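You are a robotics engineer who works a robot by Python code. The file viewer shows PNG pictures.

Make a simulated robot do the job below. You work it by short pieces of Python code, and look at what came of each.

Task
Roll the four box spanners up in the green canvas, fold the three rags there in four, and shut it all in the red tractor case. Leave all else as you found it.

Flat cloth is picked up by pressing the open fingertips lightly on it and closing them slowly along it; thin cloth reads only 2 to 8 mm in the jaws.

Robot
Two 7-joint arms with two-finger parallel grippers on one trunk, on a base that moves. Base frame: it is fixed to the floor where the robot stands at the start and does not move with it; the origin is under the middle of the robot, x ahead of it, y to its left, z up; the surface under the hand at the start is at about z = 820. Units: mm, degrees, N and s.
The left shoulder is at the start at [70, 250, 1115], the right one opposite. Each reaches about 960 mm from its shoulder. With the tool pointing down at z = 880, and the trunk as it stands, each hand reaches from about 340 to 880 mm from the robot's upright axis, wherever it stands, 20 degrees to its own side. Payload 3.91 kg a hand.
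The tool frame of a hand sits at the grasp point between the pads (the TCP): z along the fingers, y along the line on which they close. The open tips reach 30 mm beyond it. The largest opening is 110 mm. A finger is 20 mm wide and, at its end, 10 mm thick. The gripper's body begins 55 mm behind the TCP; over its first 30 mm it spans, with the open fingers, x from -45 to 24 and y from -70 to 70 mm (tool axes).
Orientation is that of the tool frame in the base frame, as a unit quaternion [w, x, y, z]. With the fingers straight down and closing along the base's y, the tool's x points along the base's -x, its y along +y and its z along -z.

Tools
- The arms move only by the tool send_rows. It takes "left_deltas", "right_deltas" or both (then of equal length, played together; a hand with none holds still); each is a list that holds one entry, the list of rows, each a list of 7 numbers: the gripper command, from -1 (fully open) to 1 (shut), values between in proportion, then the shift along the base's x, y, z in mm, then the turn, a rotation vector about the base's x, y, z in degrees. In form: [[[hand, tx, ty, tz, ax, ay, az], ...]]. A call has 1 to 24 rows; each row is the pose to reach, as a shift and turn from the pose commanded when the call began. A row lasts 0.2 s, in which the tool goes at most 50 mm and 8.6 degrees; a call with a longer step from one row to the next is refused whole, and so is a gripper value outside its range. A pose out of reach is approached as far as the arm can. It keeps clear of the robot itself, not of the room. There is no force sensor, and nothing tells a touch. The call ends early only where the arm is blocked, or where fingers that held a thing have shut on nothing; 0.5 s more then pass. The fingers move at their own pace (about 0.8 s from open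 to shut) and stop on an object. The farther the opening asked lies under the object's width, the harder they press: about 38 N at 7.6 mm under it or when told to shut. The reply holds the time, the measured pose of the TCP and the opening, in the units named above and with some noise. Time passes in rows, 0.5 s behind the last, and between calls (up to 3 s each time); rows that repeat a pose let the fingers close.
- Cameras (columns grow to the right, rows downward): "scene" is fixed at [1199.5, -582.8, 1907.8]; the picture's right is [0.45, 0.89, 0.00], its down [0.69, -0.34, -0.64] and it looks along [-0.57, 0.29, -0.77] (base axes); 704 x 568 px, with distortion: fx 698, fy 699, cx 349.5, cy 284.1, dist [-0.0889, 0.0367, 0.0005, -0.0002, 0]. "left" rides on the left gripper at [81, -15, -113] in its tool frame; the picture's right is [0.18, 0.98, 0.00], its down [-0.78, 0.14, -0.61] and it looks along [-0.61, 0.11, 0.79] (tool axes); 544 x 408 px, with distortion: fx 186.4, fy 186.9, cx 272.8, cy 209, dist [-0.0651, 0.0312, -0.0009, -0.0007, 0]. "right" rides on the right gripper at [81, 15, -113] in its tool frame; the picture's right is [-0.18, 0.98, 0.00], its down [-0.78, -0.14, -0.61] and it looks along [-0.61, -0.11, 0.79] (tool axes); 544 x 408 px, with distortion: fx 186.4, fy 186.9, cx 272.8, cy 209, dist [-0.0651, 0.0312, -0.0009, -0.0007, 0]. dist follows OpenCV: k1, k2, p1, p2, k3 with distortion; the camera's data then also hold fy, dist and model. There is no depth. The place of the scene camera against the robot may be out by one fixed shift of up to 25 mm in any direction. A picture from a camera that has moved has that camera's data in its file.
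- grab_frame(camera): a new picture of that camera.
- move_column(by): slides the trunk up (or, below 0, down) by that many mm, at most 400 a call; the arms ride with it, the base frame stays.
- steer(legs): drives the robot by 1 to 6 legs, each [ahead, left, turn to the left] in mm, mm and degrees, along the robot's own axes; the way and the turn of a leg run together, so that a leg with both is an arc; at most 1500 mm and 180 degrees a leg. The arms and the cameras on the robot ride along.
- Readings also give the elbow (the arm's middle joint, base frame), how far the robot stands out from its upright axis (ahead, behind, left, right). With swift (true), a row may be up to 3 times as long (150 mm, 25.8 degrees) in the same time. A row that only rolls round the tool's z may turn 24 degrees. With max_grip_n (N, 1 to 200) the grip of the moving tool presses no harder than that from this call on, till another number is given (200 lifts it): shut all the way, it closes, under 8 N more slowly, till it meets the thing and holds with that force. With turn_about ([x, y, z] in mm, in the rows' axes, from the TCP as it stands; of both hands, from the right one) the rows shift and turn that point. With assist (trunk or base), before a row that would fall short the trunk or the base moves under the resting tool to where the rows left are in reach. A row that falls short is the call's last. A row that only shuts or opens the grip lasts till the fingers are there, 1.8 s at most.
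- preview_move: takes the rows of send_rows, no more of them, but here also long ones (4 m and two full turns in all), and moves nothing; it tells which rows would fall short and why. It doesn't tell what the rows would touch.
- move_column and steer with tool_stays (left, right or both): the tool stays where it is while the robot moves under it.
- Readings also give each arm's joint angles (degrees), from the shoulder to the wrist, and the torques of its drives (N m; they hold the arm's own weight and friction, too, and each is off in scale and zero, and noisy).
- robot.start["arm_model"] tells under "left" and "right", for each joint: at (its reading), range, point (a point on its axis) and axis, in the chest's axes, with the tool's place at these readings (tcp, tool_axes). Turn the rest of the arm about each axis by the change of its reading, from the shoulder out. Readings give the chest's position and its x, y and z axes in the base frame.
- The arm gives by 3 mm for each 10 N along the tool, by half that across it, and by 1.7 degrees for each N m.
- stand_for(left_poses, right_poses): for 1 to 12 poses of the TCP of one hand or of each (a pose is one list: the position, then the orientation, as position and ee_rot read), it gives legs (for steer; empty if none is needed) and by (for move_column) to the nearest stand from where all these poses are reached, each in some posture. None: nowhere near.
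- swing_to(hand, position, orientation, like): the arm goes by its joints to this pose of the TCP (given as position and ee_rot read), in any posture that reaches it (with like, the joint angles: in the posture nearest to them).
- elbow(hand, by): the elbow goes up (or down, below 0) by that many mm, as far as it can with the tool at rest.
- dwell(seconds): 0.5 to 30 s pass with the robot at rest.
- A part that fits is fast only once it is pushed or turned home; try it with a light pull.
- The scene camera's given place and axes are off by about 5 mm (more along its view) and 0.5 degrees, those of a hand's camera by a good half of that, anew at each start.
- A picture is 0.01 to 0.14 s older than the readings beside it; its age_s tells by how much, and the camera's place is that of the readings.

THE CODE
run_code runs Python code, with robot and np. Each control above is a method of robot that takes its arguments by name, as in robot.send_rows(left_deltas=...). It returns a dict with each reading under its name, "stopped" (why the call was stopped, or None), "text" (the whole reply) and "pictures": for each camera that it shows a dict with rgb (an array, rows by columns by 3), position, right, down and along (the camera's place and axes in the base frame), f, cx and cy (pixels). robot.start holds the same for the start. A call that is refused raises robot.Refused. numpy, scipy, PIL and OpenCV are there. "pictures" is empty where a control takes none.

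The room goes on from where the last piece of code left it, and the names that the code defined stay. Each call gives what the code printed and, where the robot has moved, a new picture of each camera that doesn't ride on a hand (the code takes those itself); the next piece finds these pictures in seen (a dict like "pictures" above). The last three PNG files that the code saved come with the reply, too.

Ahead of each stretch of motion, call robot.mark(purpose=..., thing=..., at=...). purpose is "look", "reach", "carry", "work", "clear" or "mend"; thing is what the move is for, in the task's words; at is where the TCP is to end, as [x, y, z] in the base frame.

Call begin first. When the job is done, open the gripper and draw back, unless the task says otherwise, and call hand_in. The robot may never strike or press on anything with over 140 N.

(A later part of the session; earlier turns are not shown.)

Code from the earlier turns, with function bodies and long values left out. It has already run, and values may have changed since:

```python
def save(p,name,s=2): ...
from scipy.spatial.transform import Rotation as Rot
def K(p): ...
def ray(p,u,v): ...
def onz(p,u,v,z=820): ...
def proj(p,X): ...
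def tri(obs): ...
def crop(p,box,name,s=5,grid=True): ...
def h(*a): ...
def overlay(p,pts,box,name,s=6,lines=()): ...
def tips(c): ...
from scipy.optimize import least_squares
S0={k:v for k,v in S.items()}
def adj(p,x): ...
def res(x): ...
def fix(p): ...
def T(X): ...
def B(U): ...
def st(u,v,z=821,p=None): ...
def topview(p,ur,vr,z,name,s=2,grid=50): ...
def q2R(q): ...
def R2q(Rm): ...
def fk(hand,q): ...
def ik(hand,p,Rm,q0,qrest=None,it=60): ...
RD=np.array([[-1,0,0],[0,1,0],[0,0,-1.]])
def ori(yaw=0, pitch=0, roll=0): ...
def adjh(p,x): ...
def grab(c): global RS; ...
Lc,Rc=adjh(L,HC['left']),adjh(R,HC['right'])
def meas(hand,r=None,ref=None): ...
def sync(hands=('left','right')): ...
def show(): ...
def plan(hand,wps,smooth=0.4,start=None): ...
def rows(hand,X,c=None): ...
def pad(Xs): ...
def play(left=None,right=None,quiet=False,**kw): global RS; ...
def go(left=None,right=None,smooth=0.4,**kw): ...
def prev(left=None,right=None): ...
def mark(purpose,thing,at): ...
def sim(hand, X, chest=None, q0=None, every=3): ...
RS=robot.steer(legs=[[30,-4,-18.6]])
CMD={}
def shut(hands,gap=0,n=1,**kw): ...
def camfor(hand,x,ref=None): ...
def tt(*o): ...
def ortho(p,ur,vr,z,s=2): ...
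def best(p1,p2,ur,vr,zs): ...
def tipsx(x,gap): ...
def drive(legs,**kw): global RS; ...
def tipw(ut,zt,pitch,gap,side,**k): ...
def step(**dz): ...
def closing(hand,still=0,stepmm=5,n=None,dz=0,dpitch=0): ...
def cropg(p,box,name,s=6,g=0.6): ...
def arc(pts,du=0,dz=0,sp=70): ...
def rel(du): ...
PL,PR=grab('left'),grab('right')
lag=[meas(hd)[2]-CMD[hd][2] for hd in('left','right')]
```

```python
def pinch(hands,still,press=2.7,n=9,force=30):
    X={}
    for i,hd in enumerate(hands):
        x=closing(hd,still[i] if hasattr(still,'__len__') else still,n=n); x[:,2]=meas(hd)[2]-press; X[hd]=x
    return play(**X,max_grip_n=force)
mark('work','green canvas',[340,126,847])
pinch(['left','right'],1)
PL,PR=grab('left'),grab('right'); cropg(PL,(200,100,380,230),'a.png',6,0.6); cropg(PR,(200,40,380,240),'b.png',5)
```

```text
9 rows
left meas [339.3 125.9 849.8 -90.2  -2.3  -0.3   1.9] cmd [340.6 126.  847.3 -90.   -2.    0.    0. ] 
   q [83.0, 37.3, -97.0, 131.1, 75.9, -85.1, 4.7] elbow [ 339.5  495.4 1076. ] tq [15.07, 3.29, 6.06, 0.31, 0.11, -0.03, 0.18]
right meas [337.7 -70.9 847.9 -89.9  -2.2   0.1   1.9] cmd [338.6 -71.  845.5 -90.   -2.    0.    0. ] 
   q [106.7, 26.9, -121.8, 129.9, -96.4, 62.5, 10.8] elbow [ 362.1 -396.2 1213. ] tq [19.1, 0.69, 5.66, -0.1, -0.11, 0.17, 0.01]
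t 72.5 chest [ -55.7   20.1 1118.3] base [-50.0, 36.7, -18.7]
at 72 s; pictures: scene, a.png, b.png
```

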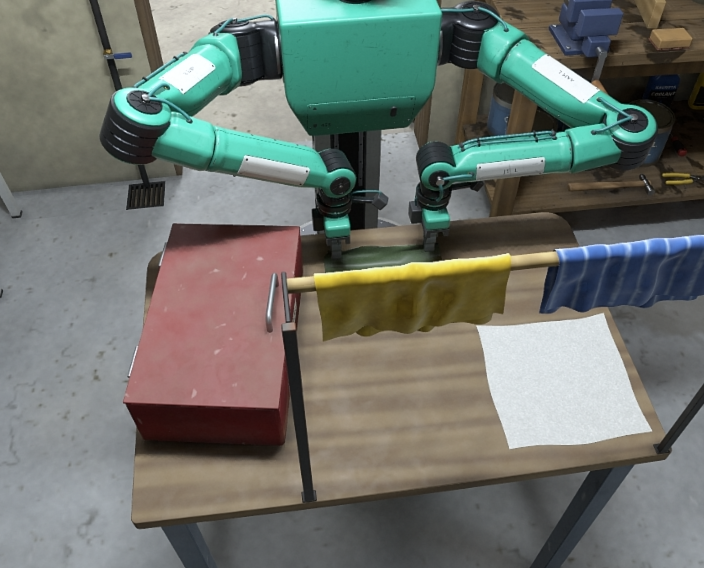

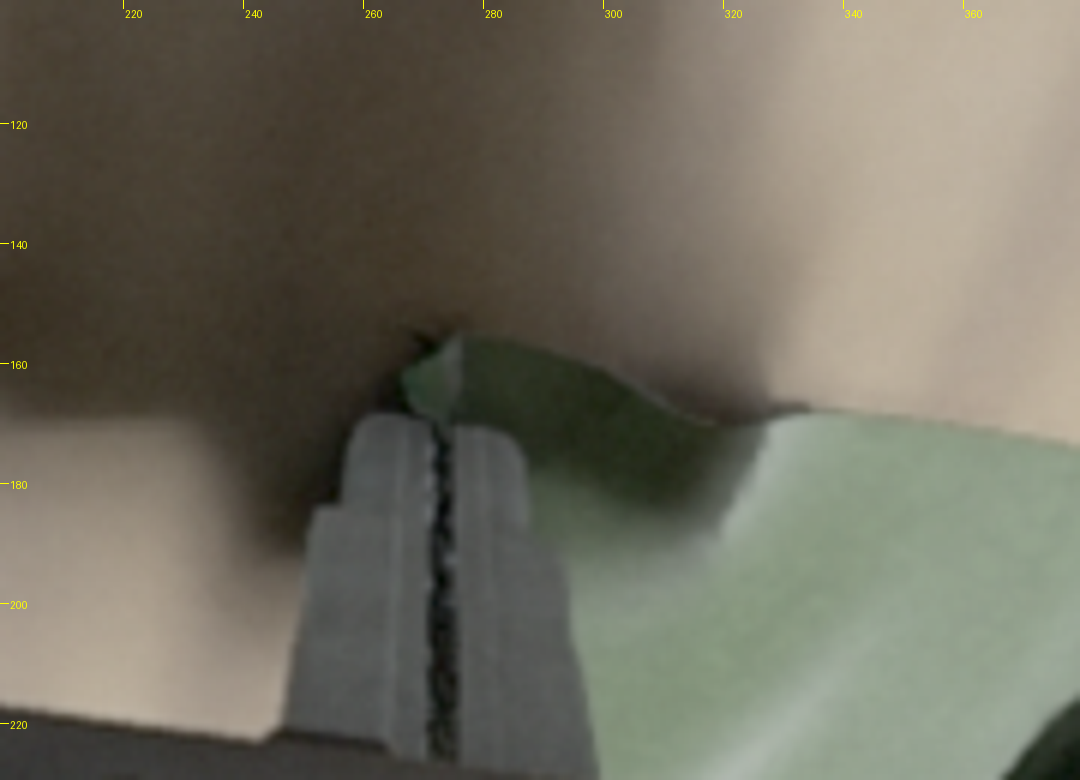

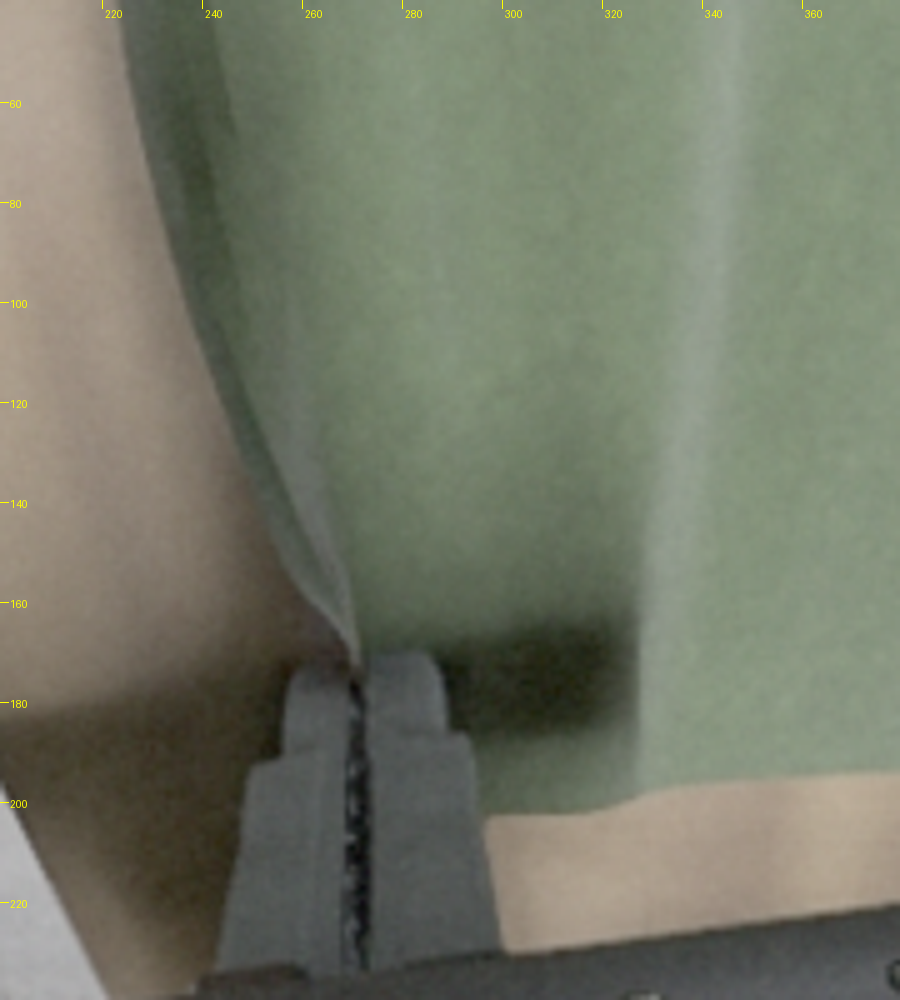

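```python
pts=[(345,834,0),(362,875,6),(400,918,15),(450,940,24),(500,940,32),(543,918,39),(567,880,44),(567,850,45),(562,836,45)]
XL=plan('left',arc(pts,sp=100)); XR=plan('right',[w for (u,z,p) in pts for w in arc([(u+np.interp(u,[340,560],[-1,3]),z-1.5,p)],sp=100)])
sim('left',XL,every=7); sim('right',XR,every=7); prev(XL,XR)
mark('work','green canvas',XL[-1])
play(XL,XR)
PL,PR=grab('left'),grab('right'); save(PL,'left.png'); save(PR,'right.png')
```

```text
[342.  126.  852.4 -90.   -1.4   0. ] q [ 83.  37. -97. 129.  78. -85.   4.] err 0.0 elbow [ 340.  495. 1077.]
[424.  126.  953.  -90.   17.7   0. ] q [ 90.  33. -88. 106. 108. -97. -15.] err 0.0 elbow [ 355.  474. 1121.]
[555.2 126.  943.4 -90.   38.    0. ] q [  88.   18.  -91.   63.  118. -114.  -39.] err 0.0 elbow [ 397.  374. 1107.]
[583.2 126.  857.2 -90.   45.    0. ] q [  86.    8. -108.   42.  126. -113.  -55.] err 0.0 elbow [ 408.  306. 1084.]
[340.2 -71.  850.5 -90.   -1.4   0. ] q [ 107.   27. -122.  129.  -95.   62.    9.] err 0.0 elbow [ 361. -398. 1214.]
[423.  -71.  950.9 -90.   17.4   0. ] q [ 109.   29. -112.  106.  -60.   80.  -22.] err 0.0 elbow [ 352. -404. 1232.]
[555.  -71.  944.  -90.   37.6   0. ] q [  99.   14. -112.   62.  -47.  104.  -45.] err 0.0 elbow [ 399. -310. 1171.]
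[586.2 -71.  855.7 -90.   45.    0. ] q [  87.    5. -114.   39.  -48.  111.  -57.] err 0.0 elbow [ 409. -244. 1093.]
every row is in reach
22 rows
left meas [582.7 125.7 857.7 -89.9  44.8  -0.1   1.9] cmd [583.2 126.  857.2 -90.   45.    0.    0. ] 
   q [86.0, 9.9, -105.7, 45.9, 124.9, -111.9, -52.6] elbow [ 407.6  318.7 1086. ] tq [27.1, 1.94, 6.94, -2.34, 0.38, -0.63, 0.15]
right meas [585.7 -70.7 856.3 -90.   44.7   0.1   1.9] cmd [586.2 -71.  855.7 -90.   45.    0.    0. ] 
   q [87.9, 6.3, -112.4, 42.7, -49.4, 110.2, -54.8] elbow [ 409.2 -256.9 1096.9] tq [30.37, 1.36, 6.47, -1.93, 0.18, 0.4, 0.05]
t 77.0 chest [ -53.1   19.9 1119.2] base [-50.0, 36.7, -18.7]
at 77 s; pictures: scene, left.png, right.png
```

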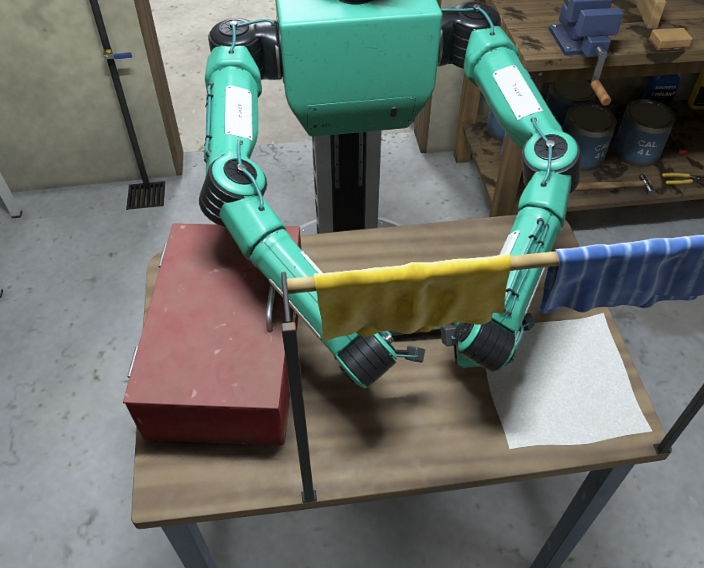

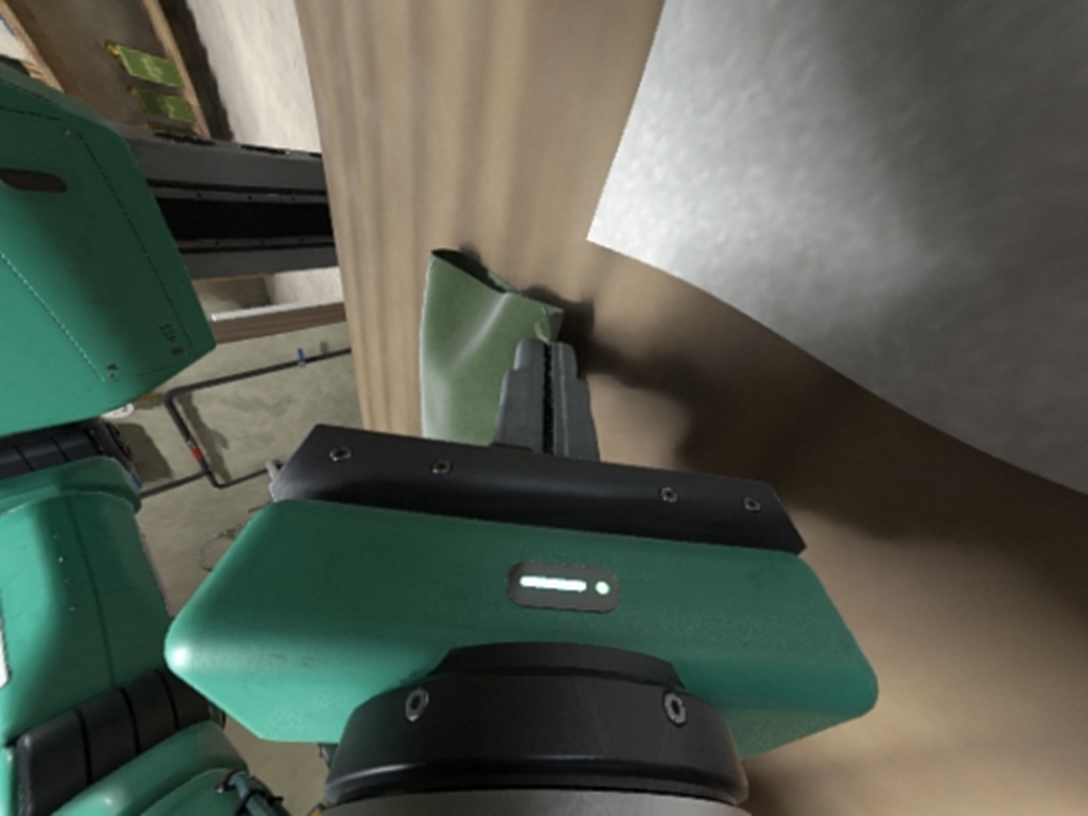

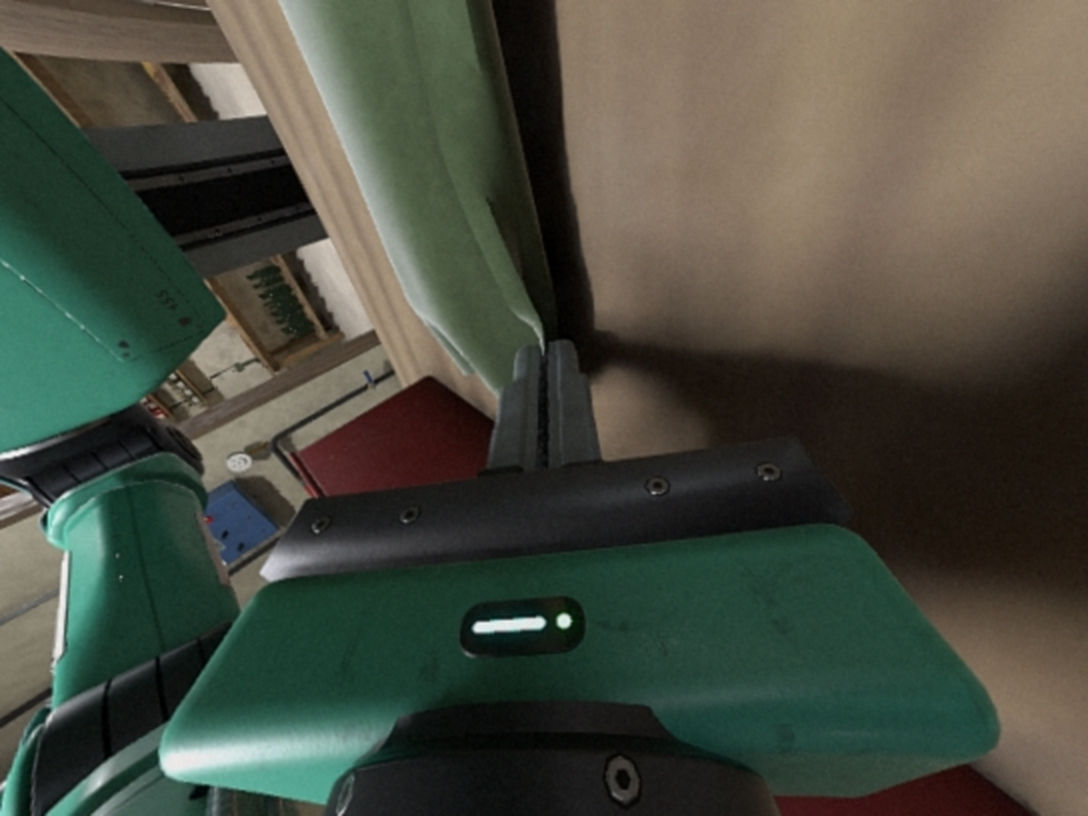

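```python
def rel(du,dz): return [tipw(563+du,841+dz,42,16,-1,t=0.4),tipw(590+du,838+dz,25,20,-1,sp=60),dict(u=612+du,z=915,pitch=10,gap=40,sp=130)]
mark('clear','green canvas',[612,126,915])
go(rel(0,0),rel(3,-1.5),smooth=0.3)
PL,PR=grab('left'),grab('right'); save(PL,'left.png'); save(PR,'right.png')
```

```text
8 rows
left meas [610.9 125.8 915.5 -90.    9.8  -0.1  41. ] cmd [612. 126. 915. -90.  10.   0.  40.] 
   q [99.1, 20.7, -107.7, 73.1, 109.9, -84.9, -41.1] elbow [ 389.2  392.5 1174. ] tq [24.57, 1.32, 9.46, -3.09, 0.21, -0.28, 0.02]
right meas [614.4 -71.  915.2 -89.9   9.8  -0.1  40.8] cmd [615. -71. 915. -90.  10.   0.  40.] 
   q [102.7, 16.6, -114.8, 70.7, -63.7, 81.3, -42.8] elbow [ 390.9 -328.4 1197. ] tq [28.1, 0.39, 9.25, -2.96, 0.11, 0.03, -0.01]
t 79.4 chest [ -53.4   19.9 1119.9] base [-50.0, 36.7, -18.7]
at 79 s; pictures: scene, left.png, right.png
```

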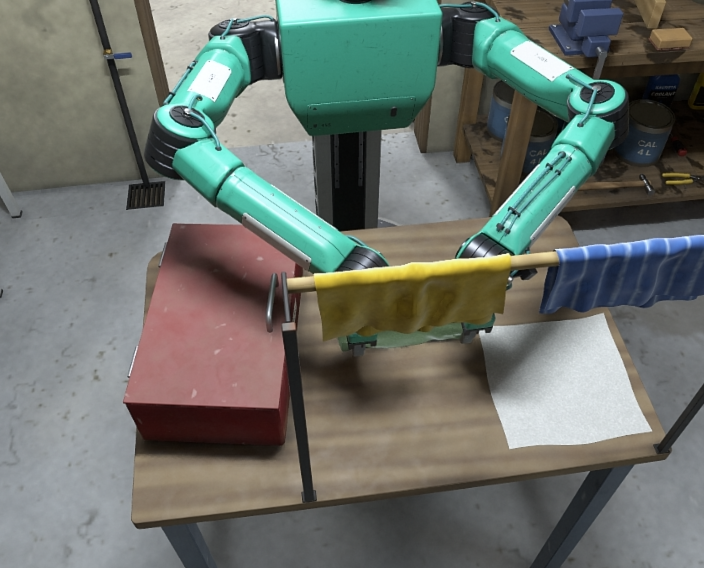

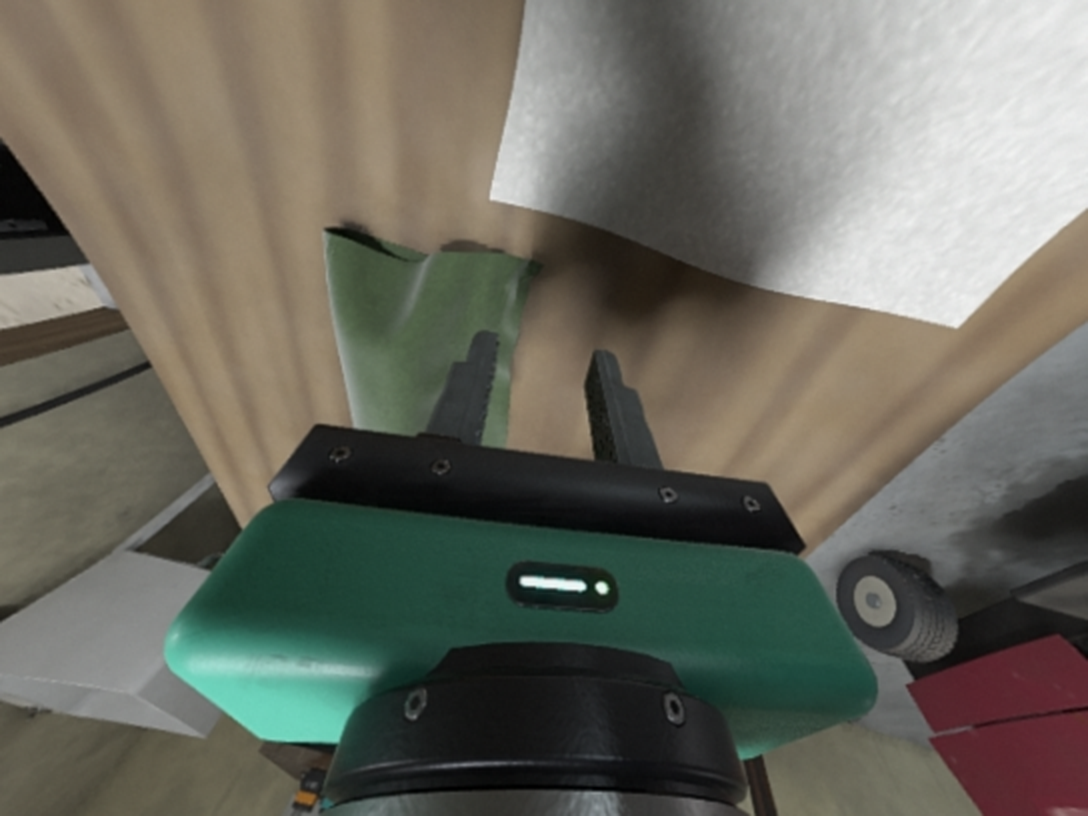

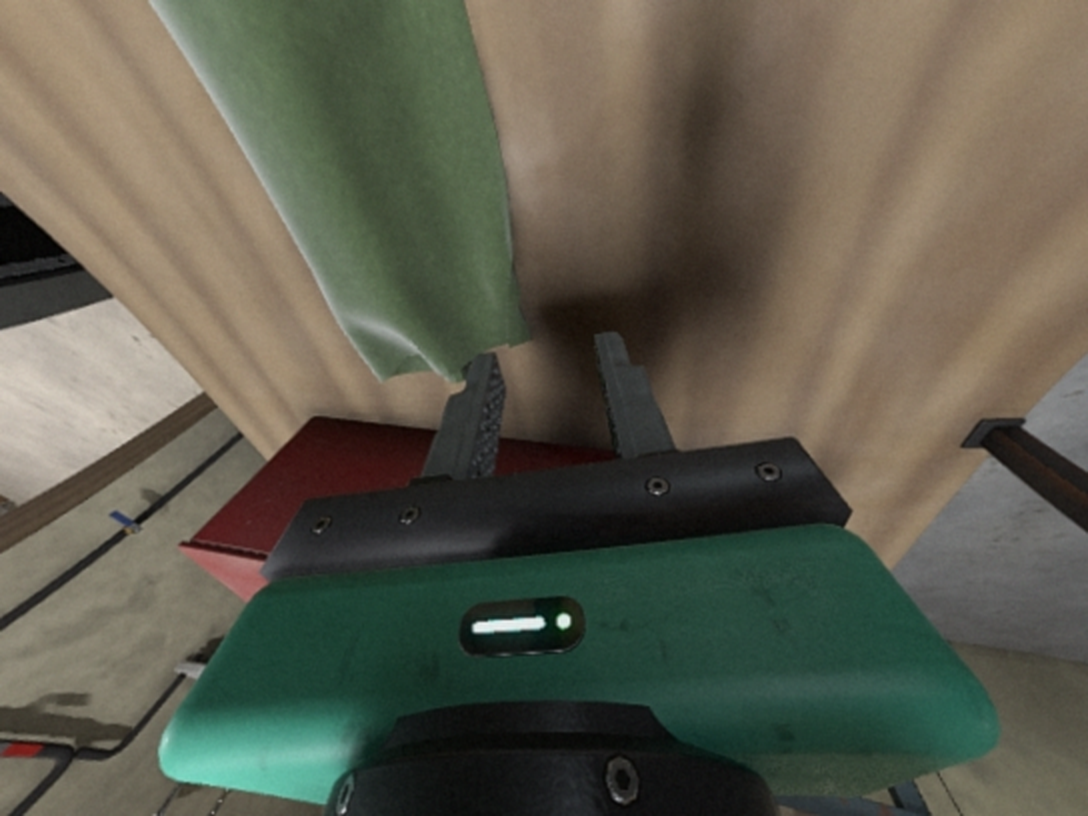

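```python
PL_roll,PR_roll=PL,PR
XR=plan('right',[dict(u=590,v=-90,z=1010,yaw=-65,pitch=0),dict(u=558,v=-206,z=1045,yaw=-9.4,gap=36)])
XL=plan('left',[dict(u=560,v=290,z=950,pitch=0,gap=44,sp=120)])
sim('right',XR,every=4); prev(XL,XR)
mark('reach','tractor case handle',XR[-1])
play(XL,XR)
PL,PR,PS=grab('left'),grab('right'),grab('scene'); save(PL,'left.png'); save(PR,'right.png')
```

```text
[613.1 -72.4 922.2 -88.1   9.2   0. ] q [ 103.   17. -115.   71.  -64.   81.  -45.] err 0.0 elbow [ 392. -329. 1199.]
[ 587.7  -99.6 1011.4  -60.7    0.2    0. ] q [ 111.   26. -111.   85.  -69.   81.  -65.] err 0.0 elbow [ 358. -386. 1250.]
[ 569.6 -164.1 1032.3  -29.5    0.     0. ] q [ 113.   35. -108.   91.  -71.   85.  -99.] err 0.0 elbow [ 327. -443. 1246.]
[ 558.  -206.  1045.    -9.4    0.     0. ] q [ 113.   41. -107.   93.  -72.   88. -121.] err 0.0 elbow [ 304. -476. 1241.]
every row is in reach
13 rows
left meas [559.6 290.3 949.9 -90.1   0.3  -0.2  43.9] cmd [560. 290. 950. -90.   0.   0.  44.] 
   q [107.0, 46.2, -110.6, 96.1, 101.1, -80.7, -43.1] elbow [ 291.6  544.6 1197.9] tq [20.16, -1.58, 10.6, -2.57, -0.03, -0.13, 0.1]
right meas [ 558.2 -205.7 1045.6   -9.6    0.3   -0.1   37.7] cmd [ 558.  -206.  1045.    -9.4    0.     0.    36. ] 
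   q [113.7, 40.6, -106.3, 93.6, -72.3, 88.7, -120.4] elbow [ 301.7 -476.7 1242. ] tq [24.01, -2.51, 9.96, -2.62, -0.03, -0.13, 0.07]
t 82.5 chest [ -54.1   20.1 1119.5] base [-50.0, 36.7, -18.7]
at 82 s; pictures: scene, left.png, right.png
```

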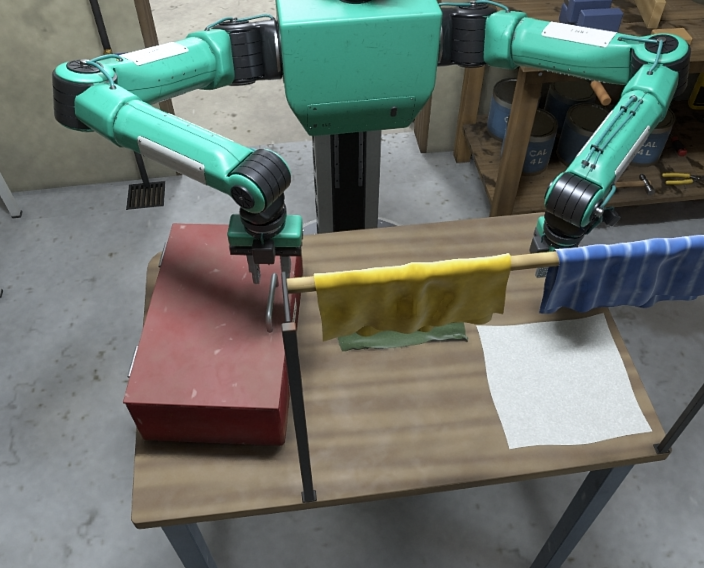

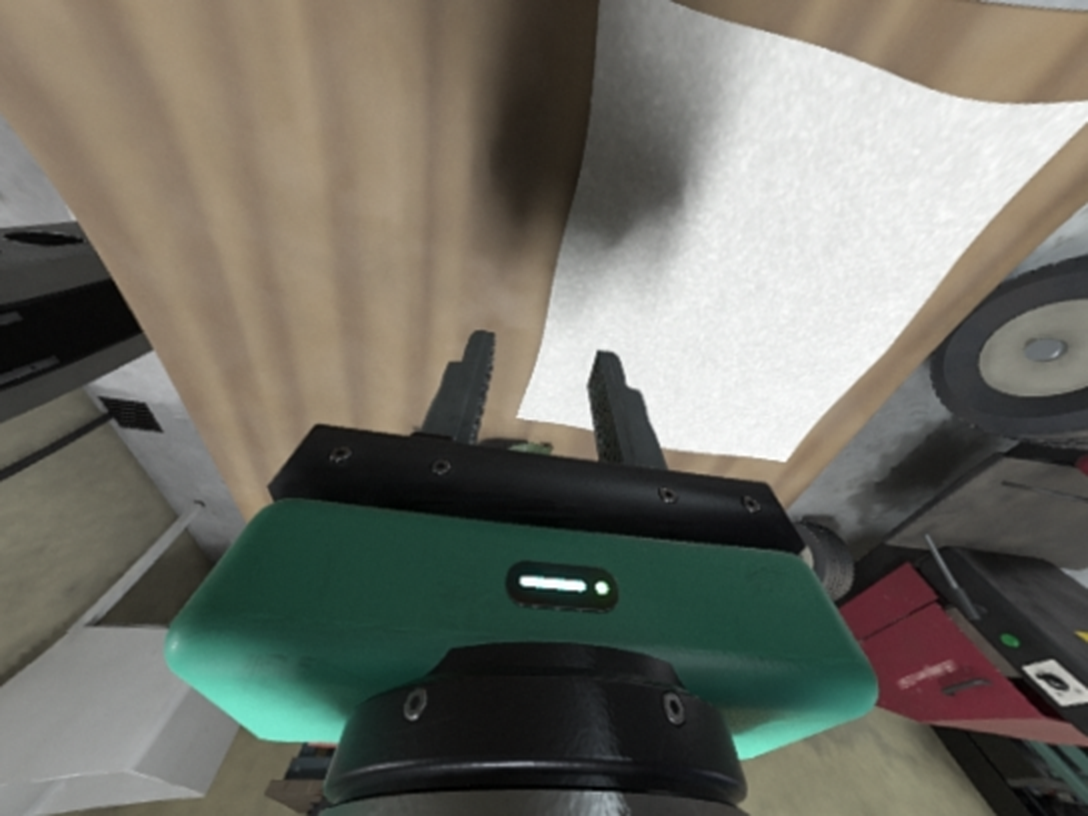

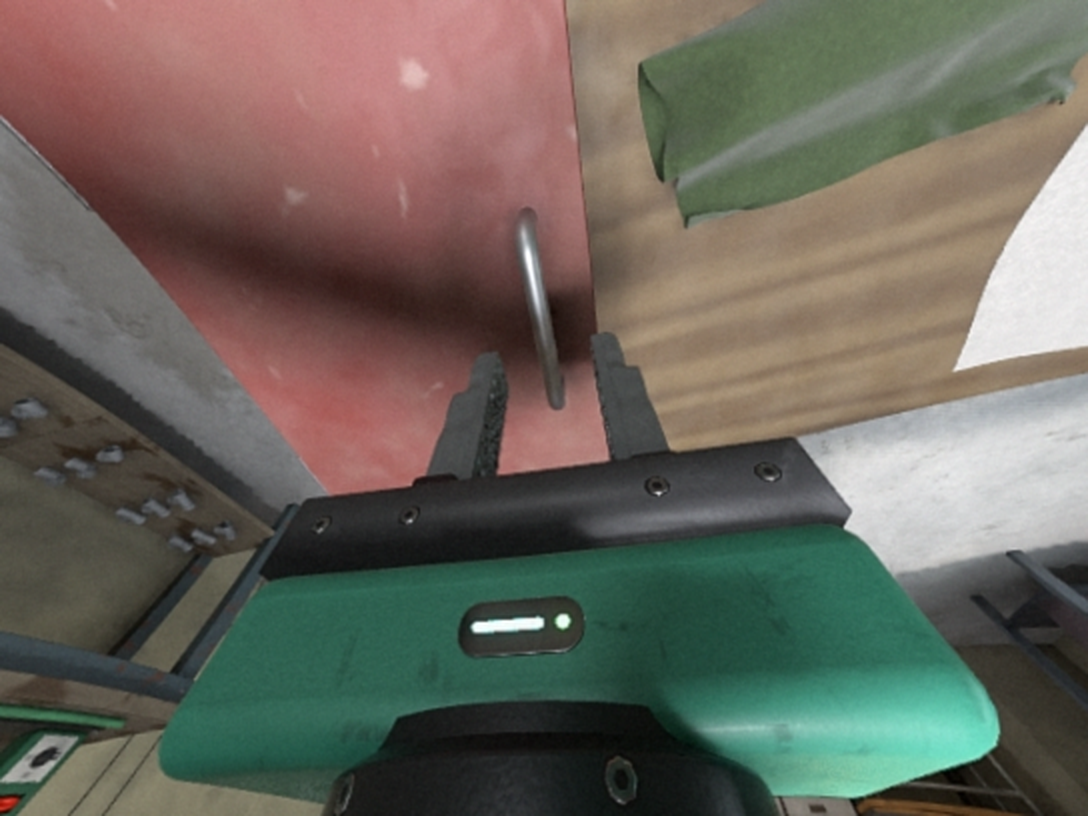

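```python
PR_c=camfor('right',[689.9,-269.5,1030.4,-90,-.1,-.2])
m1=tt((Rc,*h(512,63)),(PR_c,*h(104,318)),(PR,*h(414,75))); m2=tt((Rc,*h(335,80)),(PR,*h(293,196)))
print('marks',m1,m2)
wNR=T(onz(PL,*h(517,418),817.5)); wFR=T(onz(PL,*h(785,461),817.5)); print(wNR,wFR,T(onz(PL_roll,*h(490,200),817.5)),T(onz(PL_roll,*h(959,328),817.5)))
cal=[(B([558,174,817.5]),h(953,651)),(B([630,144,817.5]),h(941,719)),(B([628.5,-108,817.5]),h(672,748)),(B([815,163,817.5]),h(1019,898)),(B([300,153,817.5]),h(876,466)),(B([299,-97,817.5]),h(644,486)),
([466.8,-423.1,1036.8],(240.5,282.5)),([466.8,-413.1,1036.8],(246.3,281.5)),([466.8,-303.1,1036.8],(309,257.5)),([466.8,-293.1,1036.8],(314,255.5)),(B(m1[0]),h(519,517)),(B(m2[0]),h(429,540))]
sol=least_squares(res,np.zeros(6)); print(sol.x,sol.fun); SX=sol.x; S=fix(S0); PS=grab('scene')
print('lid',st(123,402,943),st(278,408,943),st(171.5,223,943),st(301,225.5,943))
print('hinge',tt((Rc,*h(180,331)),(S,136,346)),tt((Rc,*h(201,398)),(S,128,376)),tt((PR,*h(92,210)),(S,159,266)))
# bar: plane of sight from the present camera crossed with sight from the earlier side view
for z in (965,970,975): print(z,[T(onz(PR,*h(*a),z)) for a in((526,235),(553,385))],[T(onz(PR_c,*h(*a),z)) for a in((125,266),(325,269))],[T(onz(Rc,*h(*a),z)) for a in((542,250),(508,370))])
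print('lid left edge',[T(onz(PR,*h(*a),943)) for a in((566,0),(595,320))],'right edge',[T(onz(PR,*h(*a),943)) for a in((120,243),(328,492))])
cropg(PR,(0,40,120,160),'a.png',7)
```

```text
marks (array([ 444. , -225.7,  944.1]), [1.5, 1.3, 0.2]) (array([ 462.1, -303.6,  951.2]), [0.3, 0.3])
[556.4 173.3 817.5] [814.4 167.2 817.5] [557.2 172.2 817.5] [813.1 165.3 817.5]
[ -9.1  -4.3 -17.7   0.2   0.4   0.1] [ 0.8  1.   0.8 -0.2 -0.1  0.5 -0.9 -0.8 -0.4 -1.1 -0.1 -0.1 -0.   0.5  0.  -0.6 -0.3  0.8  0.2  0.8 -0.9  0.8  1.  -1.6 -0.6 -0.3 -1.2  0.4  0.9
  0.3]
lid [ 716.  -453.2  943. ] [ 758.2 -212.1  943. ] [ 326.  -387.6  943. ] [ 367.6 -140.4  943. ]
hinge (array([ 608.8, -439.5,  941.9]), [0.6, 0.6]) (array([ 666.7, -449.4,  941.7]), [0.8, 0.8]) (array([ 434.5, -407.7,  943.7]), [1.0, 1.0])
965 [array([ 516.2, -202. ,  965. ]), array([ 600.1, -217.9,  965. ])] [array([ 504.1, -203.6,  965. ]), array([ 594. , -221.5,  965. ])] [array([ 518.6, -200. ,  965. ]), array([ 595.3, -212. ,  965. ])]
970 [array([ 515.4, -201.4,  970. ]), array([ 597.1, -216.9,  970. ])] [array([ 509.8, -203.2,  970. ]), array([ 597.2, -220.6,  970. ])] [array([ 517.4, -200.1,  970. ]), array([ 592.4, -211.9,  970. ])]
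975 [array([ 514.5, -200.8,  975. ]), array([ 594. , -215.9,  975. ])] [array([ 515.5, -202.9,  975. ]), array([ 600.3, -219.7,  975. ])] [array([ 516.3, -200.2,  975. ]), array([ 589.4, -211.7,  975. ])]
lid left edge [array([ 446.2, -158. ,  943. ]), array([ 578.3, -183.2,  943. ])] right edge [array([ 447.9, -413.2,  943. ]), array([ 650.9, -445.4,  943. ])]
at 82 s; pictures: a.png
```

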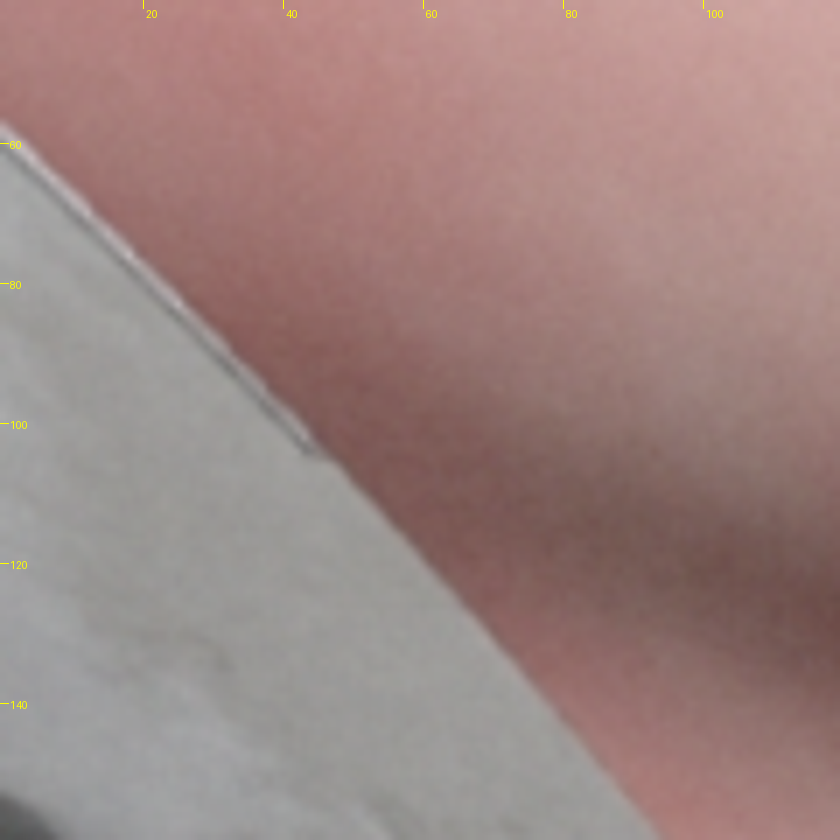

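```python
CH=-9.8; ca=np.array([np.cos(np.radians(CH)),np.sin(np.radians(CH)),0]); cb=np.array([-ca[1],ca[0],0]); ez=np.array([0,0,1.])
def wp(p,Rm,yawref,**k):
    roll,pitch,yaw=Rot.from_matrix(Rm@RD.T).as_euler('XYZ',degrees=True); yaw+=360*round((yawref-yaw)/360)
    return dict(u=p[0],v=p[1],z=p[2],yaw=yaw,pitch=pitch,roll=roll,**k)
HB=np.array([556.5,-209,971.5]); HR=(218.4,32.)
def lidw(al,k=0.45,back=0,**kw):
    Ra=lambda a:Rot.from_rotvec(ca*np.radians(a)).as_matrix()
    hg=HB-HR[0]*cb-HR[1]*ez
    p=hg+Ra(al)@(HB-hg); Rm=Ra(k*al)@ori(CH)
    return wp(p-(20+back)*Rm[:,2],Rm,CH,**kw)
go(None,[lidw(0,back=15,sp=100,gap=30),lidw(0,sp=50)])
shut(['right'],max_grip_n=15)
XR=plan('right',[lidw(a,sp=130) for a in range(5,91,5)],smooth=0.3)
sim('right',XR); prev(None,XR)
```

```text
6 rows
left meas [559.4 290.2 950.1 -90.1   0.3  -0.2  43.9] cmd [560. 290. 950. -90.   0.   0.  44.] 
   q [107.0, 46.2, -110.6, 96.1, 101.1, -80.7, -43.1] elbow [ 291.6  544.6 1197.9] tq [20.42, -1.51, 9.9, -2.67, -0.02, -0.17, 0.06]
right meas [ 555.3 -208.9  991.7  -10.     0.1   -0.    29.8] cmd [ 556.5 -209.   991.5   -9.8    0.     0.    30. ] 
   q [109.4, 41.9, -107.6, 96.1, -76.3, 84.2, -118.8] elbow [ 304.4 -484.1 1216.9] tq [23.37, -1.61, 10.11, -2.19, -0.12, -0.21, 0.0]
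t 83.8 chest [ -54.3   20.  1119.5] base [-50.0, 36.7, -18.7]
1 rows
left meas [559.5 290.1 950.1 -90.1   0.3  -0.2  43.9] cmd [560. 290. 950. -90.   0.   0.  44.] 
   q [107.0, 46.2, -110.6, 96.1, 101.1, -80.7, -43.1] elbow [ 291.6  544.6 1197.9] tq [20.0, -2.63, 10.3, -2.6, 0.04, -0.15, 0.05]
right meas [ 555.7 -208.8  992.   -10.1    0.1   -0.1    9.9] cmd [ 556.5 -209.   991.5   -9.8    0.     0.     0. ] 
   q [109.3, 41.8, -107.6, 96.1, -76.3, 84.3, -118.7] elbow [ 305.2 -483.9 1216.8] tq [23.87, -1.77, 10.34, -2.11, -0.09, -0.38, -0.01]
t 85.4 chest [ -54.3   19.9 1119.5] base [-50.0, 36.7, -18.7]
[ 556.1 -211.  1000.1   -9.8   -0.2    1. ] q [ 109.   42. -107.   95.  -76.   84. -120.] err 0.0 elbow [ 304. -485. 1217.]
[ 551.2 -239.6 1069.5   -9.7   -1.7    9.6] q [ 113.   49. -102.   94.  -69.   86. -126.] err 0.0 elbow [ 270. -516. 1226.]
[ 542.4 -290.8 1127.    -9.3   -3.1   18.5] q [ 115.   56.  -98.   92.  -62.   89. -133.] err 0.0 elbow [ 230. -549. 1222.]
[ 530.8 -358.  1163.8   -8.7   -4.5   27.3] q [ 116.   63.  -95.   87.  -56.   92. -141.] err 0.0 elbow [ 192. -575. 1209.]
[ 517.7 -433.4 1175.9   -7.9   -5.8   36.1] q [ 115.   69.  -93.   80.  -51.   95. -150.] err 0.0 elbow [ 159. -595. 1190.]
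[ 511.7 -468.5 1173.1   -7.5   -6.3   40.1] q [ 114.   71.  -93.   76.  -48.   97. -155.] err 0.0 elbow [ 146. -601. 1181.]
every row is in reach
at 85 s; pictures: scene
```

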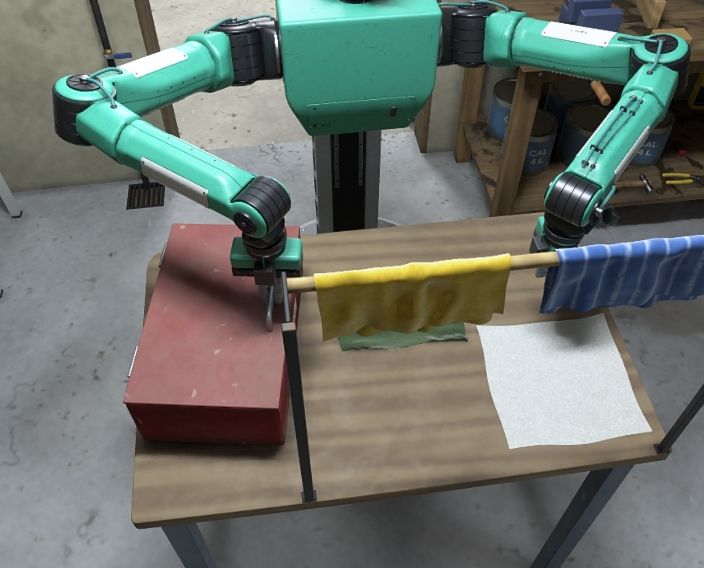

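```python
mark('work','tractor case lid',XR[-1])
play(None,XR)
PR=grab('right'); save(PR,'right.png')
```

```text
16 rows
left meas [558.9 289.4 950.5 -90.1   0.3  -0.2  43.9] cmd [560. 290. 950. -90.   0.   0.  44.] 
   q [106.9, 46.1, -110.6, 95.9, 101.1, -80.7, -43.2] elbow [ 292.5  544.9 1197.9] tq [20.2, -2.94, 10.15, -3.18, -0.02, -0.13, 0.08]
right meas [ 508.9 -469.9 1175.4   -8.    -6.    40.8    9.9] cmd [ 511.7 -468.5 1173.1   -7.5   -6.3   40.1    0. ] 
   q [113.6, 71.5, -91.0, 76.5, -47.7, 97.8, -153.6] elbow [ 143.  -603.9 1177.9] tq [14.75, -7.09, 8.62, -0.9, -0.42, -1.28, -0.45]
t 88.9 chest [ -56.1   19.2 1120.1] base [-50.0, 36.7, -18.7]
at 89 s; pictures: scene, right.png
```

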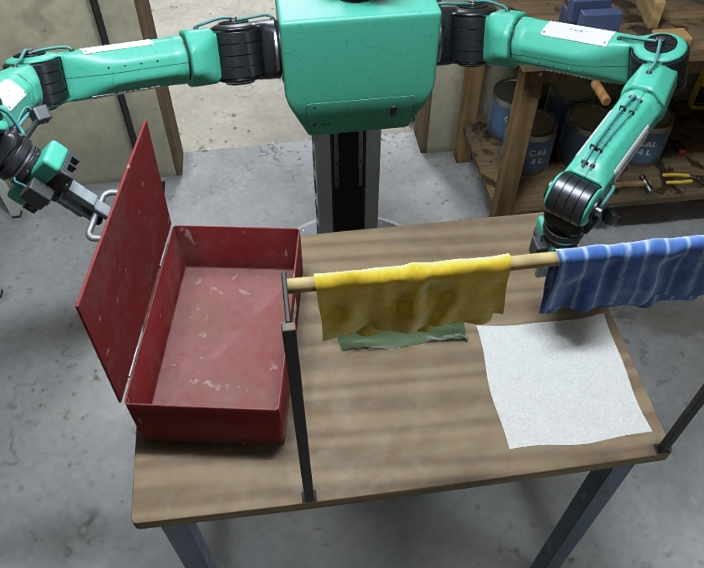

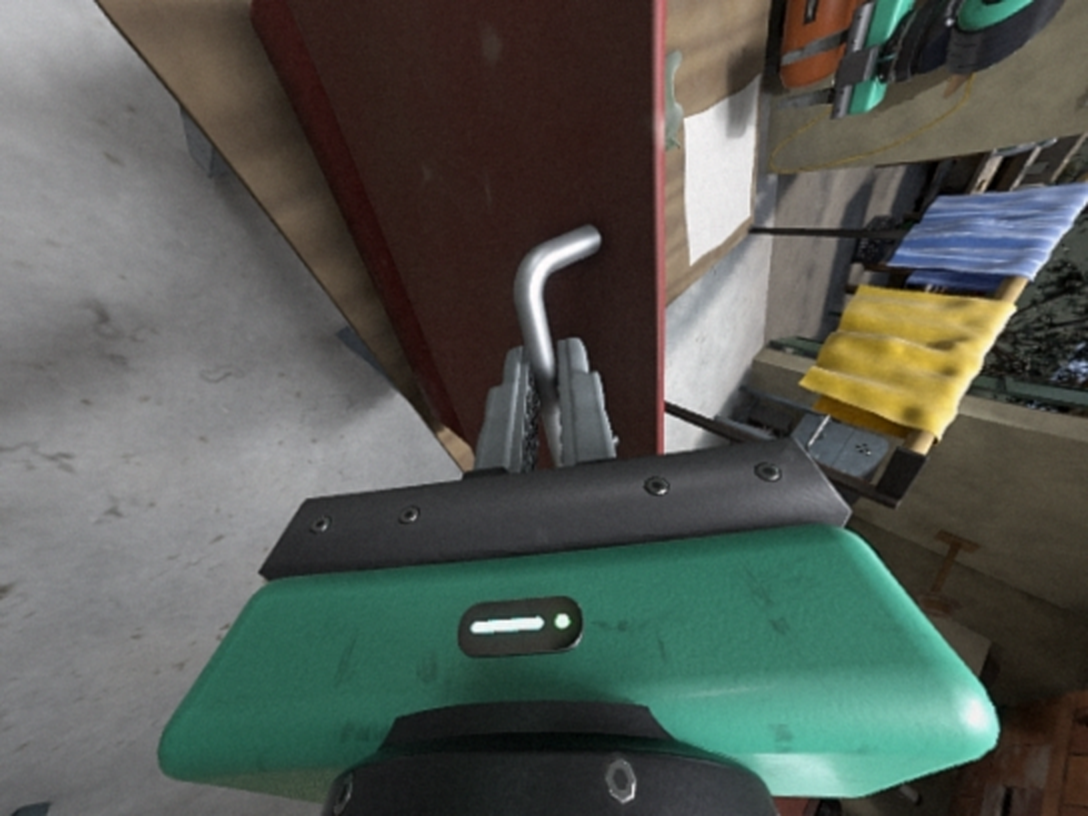

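```python
def lidw(al,k=0.45,back=0,dr=0,rho=None,**kw):
    Ra=lambda a:Rot.from_rotvec(ca*np.radians(a)).as_matrix()
    hg=HB-HR[0]*cb-HR[1]*ez
    p=hg+Ra(al)@(HB-hg+dr*cb); Rm=Ra(k*al if rho is None else rho)@ori(CH)
    return wp(p-(20+back)*Rm[:,2],Rm,CH,**kw)
for al in (97,100,103,106,109,112):
    X=plan('right',[lidw(al,dr=2,sp=45)],smooth=0.01)
    play(None,X,quiet=True)
    d=meas('right')-CMD['right']; print(al,d[:6],RS['right_joint torques'],RS['right_joint angles'][6])
    if d[:3]@cb>1.6: break
PR=grab('right'); save(PR,'right.png')
```

```text
97 [-3.1 -1.5  0.4 -0.6  0.7  0.4] [16.55, -9.22, 10.23, -1.92, -0.14, -2.39, -0.4] -157.8
100 [-3.3 -1.7  0.5 -0.5  0.5  0.1] [16.57, -9.33, 10.57, -1.75, 0.06, -2.53, -0.37] -159.3
103 [-3.6 -2.1  0.2 -0.8  0.5  0.2] [15.68, -8.64, 10.06, -1.28, 0.14, -2.25, -0.26] -160.9
106 [-2.5  2.1  3.2 -0.6  0.2  0.5] [13.94, -4.91, 8.23, -2.49, -0.89, -1.25, -0.33] -162.5
at 92 s; pictures: scene, right.png
```

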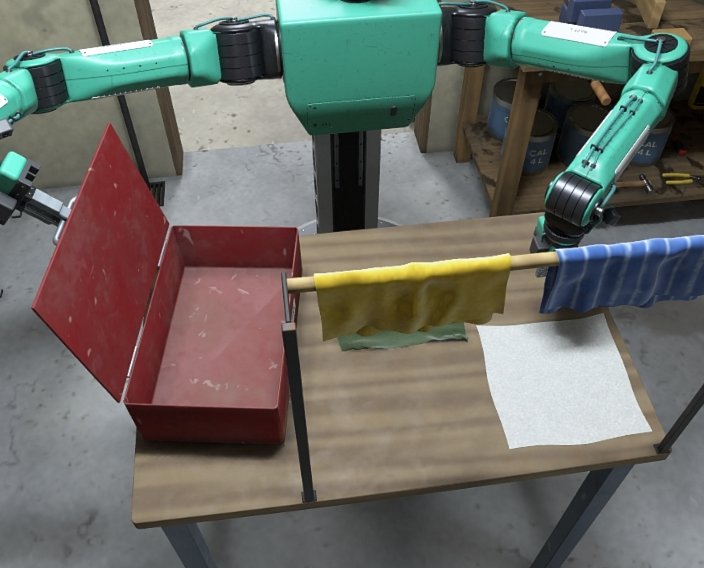

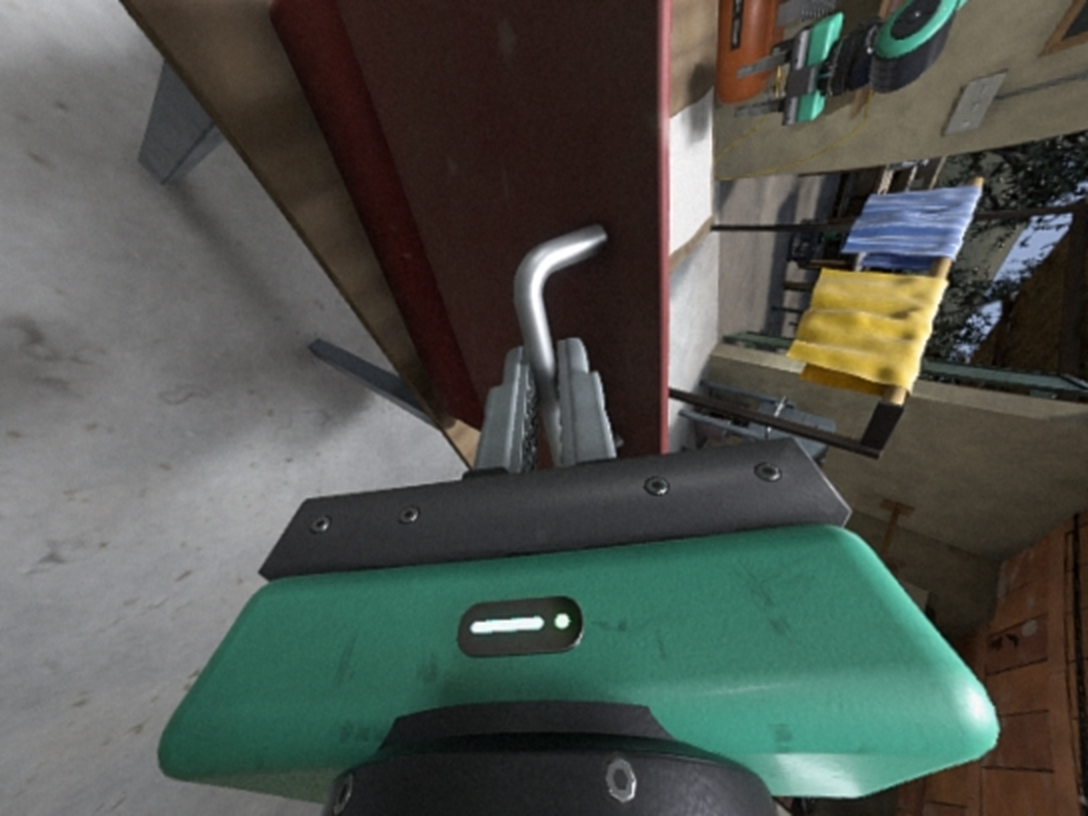

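```python
C0=np.array([542.,-299.,0])   # case centre
def cs(a,b,z): return C0+a*ca+b*cb+z*ez
def boxd(P,c,A,hs):
    q=np.abs((P-c)@A)-hs; return np.linalg.norm(np.maximum(q,0),axis=-1)+np.minimum(q.max(-1),0)
Ac=np.stack([ca,cb,ez],1); al=np.radians(105); ld=np.cos(al)*cb+np.sin(al)*ez; ln=-np.sin(al)*cb+np.cos(al)*ez
OBS={'lid':(cs(0,-124,940)+ld*124,np.stack([ca,ld,ln],1),np.array([198,125,4.])),
 'wallL':(cs(0,121,878),Ac,np.array([196,2,62.])),'wallR':(cs(0,-121,878),Ac,np.array([196,2,62.])),
 'wallF':(cs(194,0,878),Ac,np.array([2,122,62.])),'wallN':(cs(-194,0,878),Ac,np.array([2,122,62.])),
 'rod':(np.array([786,122,1268.]),np.eye(3),np.array([9,308,9.])),'yellow':(np.array([786,-20,1200.]),np.eye(3),np.array([24,128,72.])),'blue':(np.array([786,285,1200.]),np.eye(3),np.array([24,128,72.])),
 'postR':(np.array([853,-180,1050.]),np.eye(3),np.array([10,10,232.])),'postL':(np.array([853,423,1050.]),np.eye(3),np.array([10,10,232.])),
 'brR':(np.array([815,-180,1268.]),np.eye(3),np.array([45,5,14.])),'brL':(np.array([815,423,1268.]),np.eye(3),np.array([45,5,14.]))}
def spheres(hand,q,ch):
    x,Rm,pts,_=fk(hand,q); x=x+ch; pts=pts+ch; out=[]
    for t in np.linspace(0,1,9): out.append((pts[1]*(1-t)+pts[3]*t,62,'upper'))
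    out.append((pts[3],78,'elbow'))
    for t in np.linspace(0,1,11): out.append((pts[3]*(1-t)+pts[5]*t,52,'fore'))
    out.append((pts[5],62,'wrist'))
    for z in(-150,-125): out.append((x+Rm@[0,0,z],44,'flange'))
    for z in(-58,-75,-100):
        for y in(-54,0,54):
            for xx in(-22,22): out.append((x+Rm@[xx,y,z],3,'body'))
    for z in(-58,-100): 
        for y in(-16,16): out.append((x+Rm@[-43,y,z],3,'box'))
    out.append((x+Rm@[86,15 if hand=='right' else -15,-120],22,'cam'))
    return out
def clear(hand,q,ch,skip=()):
    sp=spheres(hand,q,np.array(ch,float)); Pn=np.array([s[0] for s in sp]); r=np.array([s[1] for s in sp]); best=(1e9,)
    for k,(c,A,hs) in OBS.items():
        if k in skip: continue
        d=boxd(Pn,c,A,hs)-r; i=d.argmin()
        if d[i]<best[0]: best=(round(float(d[i])),k,sp[i][2])
    return best
def swivel(hand,q,p,Rm,dz):
    q=np.array(q,float); z0=fk(hand,q)[2][3][2]
    for k in range(200):
        x,Rc,pts,axs=fk(hand,q); e=z0+dz-pts[3][2]
        if abs(e)<1: break
        J=np.concatenate([np.cross(axs,x-pts).T,axs.T*300]); n=np.linalg.svd(J)[2][-1]
        g=(np.cross(axs[:3],pts[3]-pts[:3])[:,2]*n[:3]).sum()
        if abs(g)<8: break
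        q=q+np.degrees(n*np.clip(e/g,-.05,.05)); q,_=ik(hand,p,Rm,q)
    return q
def sim(hand,X,chest=None,q0=None,every=3,skip=()):
    ch=T(RS['chest position']) if chest is None else np.array(chest,float)
    q=np.array(RS[hand+'_joint angles'] if q0 is None else q0,float); worst=(1e9,)
    for i,x in enumerate(X):
        q,e=ik(hand,x[:3]-ch,ori(*x[3:6]),q); c=clear(hand,q,ch,skip)
        if c[0]<worst[0]: worst=c+(i,)
        if i%every==0 or i==len(X)-1: print(x[:6].round(),'q',q.round(),'e',round(e),'elb',(fk(hand,q)[2][3]+ch).round(),c)
    print('worst',worst); return q
ch=T(RS['chest position'])
q0=[105.9,13.8,-115.1,93.9,-75.1,68.4,-16.4]; x0=np.array([505,21,852,-90,0,0,0.])
q0,_=ik('right',x0[:3]-ch,ori(-90),q0)
p=cs(0,56,852)
for dz in (0,50,90):
    q=swivel('right',q0,x0[:3]-ch,ori(-90),dz); print('dz',dz)
    X=plan('right',[dict(z=1010),dict(u=p[0],v=p[1]-50,yaw=CH),dict(z=900),dict(v=p[1],z=852)],start=x0)
    sim('right',X,q0=q,every=5)
```

```text
dz 0
[505.  21. 864. -90.   0.   0.] q [ 103.   13. -117.   93.  -77.   66.  -16.] e 0 elb [ 396. -301. 1201.] (80, 'lid', 'elbow')
[ 511.  -22. 1010.  -79.    0.    0.] q [ 113.   21. -109.   95.  -69.   78.  -32.] e 0 elb [ 361. -354. 1267.] (53, 'lid', 'elbow')
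[ 534. -175. 1010.  -40.    0.    0.] q [ 112.   39. -109.   99.  -74.   84.  -84.] e 0 elb [ 310. -468. 1236.] (-20, 'lid', 'elbow')
[ 552. -294.  960.  -10.    0.    0.] q [ 107.   51. -110.   96.  -80.   83. -128.] e 0 elb [ 267. -527. 1194.] (-52, 'lid', 'fore')
[ 552. -244.  852.  -10.    0.    0.] q [  98.   45. -113.   96.  -86.   72. -121.] e 0 elb [ 305. -497. 1154.] (-54, 'lid', 'fore')
worst (-54, 'lid', 'fore', 16)
dz 50
[505.  21. 864. -90.   0.   0.] q [ 111.    8. -128.   93.  -67.   57.  -19.] e 0 elb [ 386. -269. 1251.] (122, 'lid', 'elbow')
[ 511.  -22. 1010.  -79.    0.    0.] q [ 121.   18. -120.   95.  -60.   70.  -36.] e 0 elb [ 345. -333. 1314.] (99, 'lid', 'elbow')
[ 534. -175. 1010.  -40.    0.    0.] q [ 120.   37. -120.   99.  -68.   77.  -87.] e 0 elb [ 302. -454. 1277.] (19, 'lid', 'elbow')
[ 552. -294.  960.  -10.    0.    0.] q [ 115.   49. -121.   96.  -75.   77. -129.] e 0 elb [ 266. -517. 1228.] (-28, 'lid', 'fore')
[ 552. -244.  852.  -10.    0.    0.] q [ 105.   42. -123.   96.  -80.   66. -122.] e 0 elb [ 311. -484. 1189.] (-49, 'lid', 'fore')
worst (-54, 'lid', 'fore', 17)
dz 90
[505.  21. 864. -90.   0.   0.] q [ 117.    2. -137.   93.  -56.   48.  -24.] e 0 elb [ 372. -231. 1291.] (138, 'wallL', 'box')
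[ 511.  -22. 1010.  -79.    0.    0.] q [ 128.   13. -129.   95.  -51.   64.  -42.] e 0 elb [ 327. -304. 1354.] (146, 'lid', 'elbow')
[ 534. -175. 1010.  -40.    0.    0.] q [ 126.   33. -129.   99.  -61.   70.  -90.] e 0 elb [ 294. -433. 1315.] (58, 'lid', 'elbow')
[ 552. -294.  960.  -10.    0.    0.] q [ 121.   45. -131.   96.  -69.   72. -131.] e 0 elb [ 266. -503. 1260.] (-4, 'lid', 'fore')
[ 552. -244.  852.  -10.    0.    0.] q [ 110.   39. -133.   96.  -75.   60. -123.] e 0 elb [ 316. -467. 1221.] (-35, 'lid', 'elbow')
worst (-35, 'lid', 'elbow', 19)
at 92 s; pictures: none, as the robot has not moved
```

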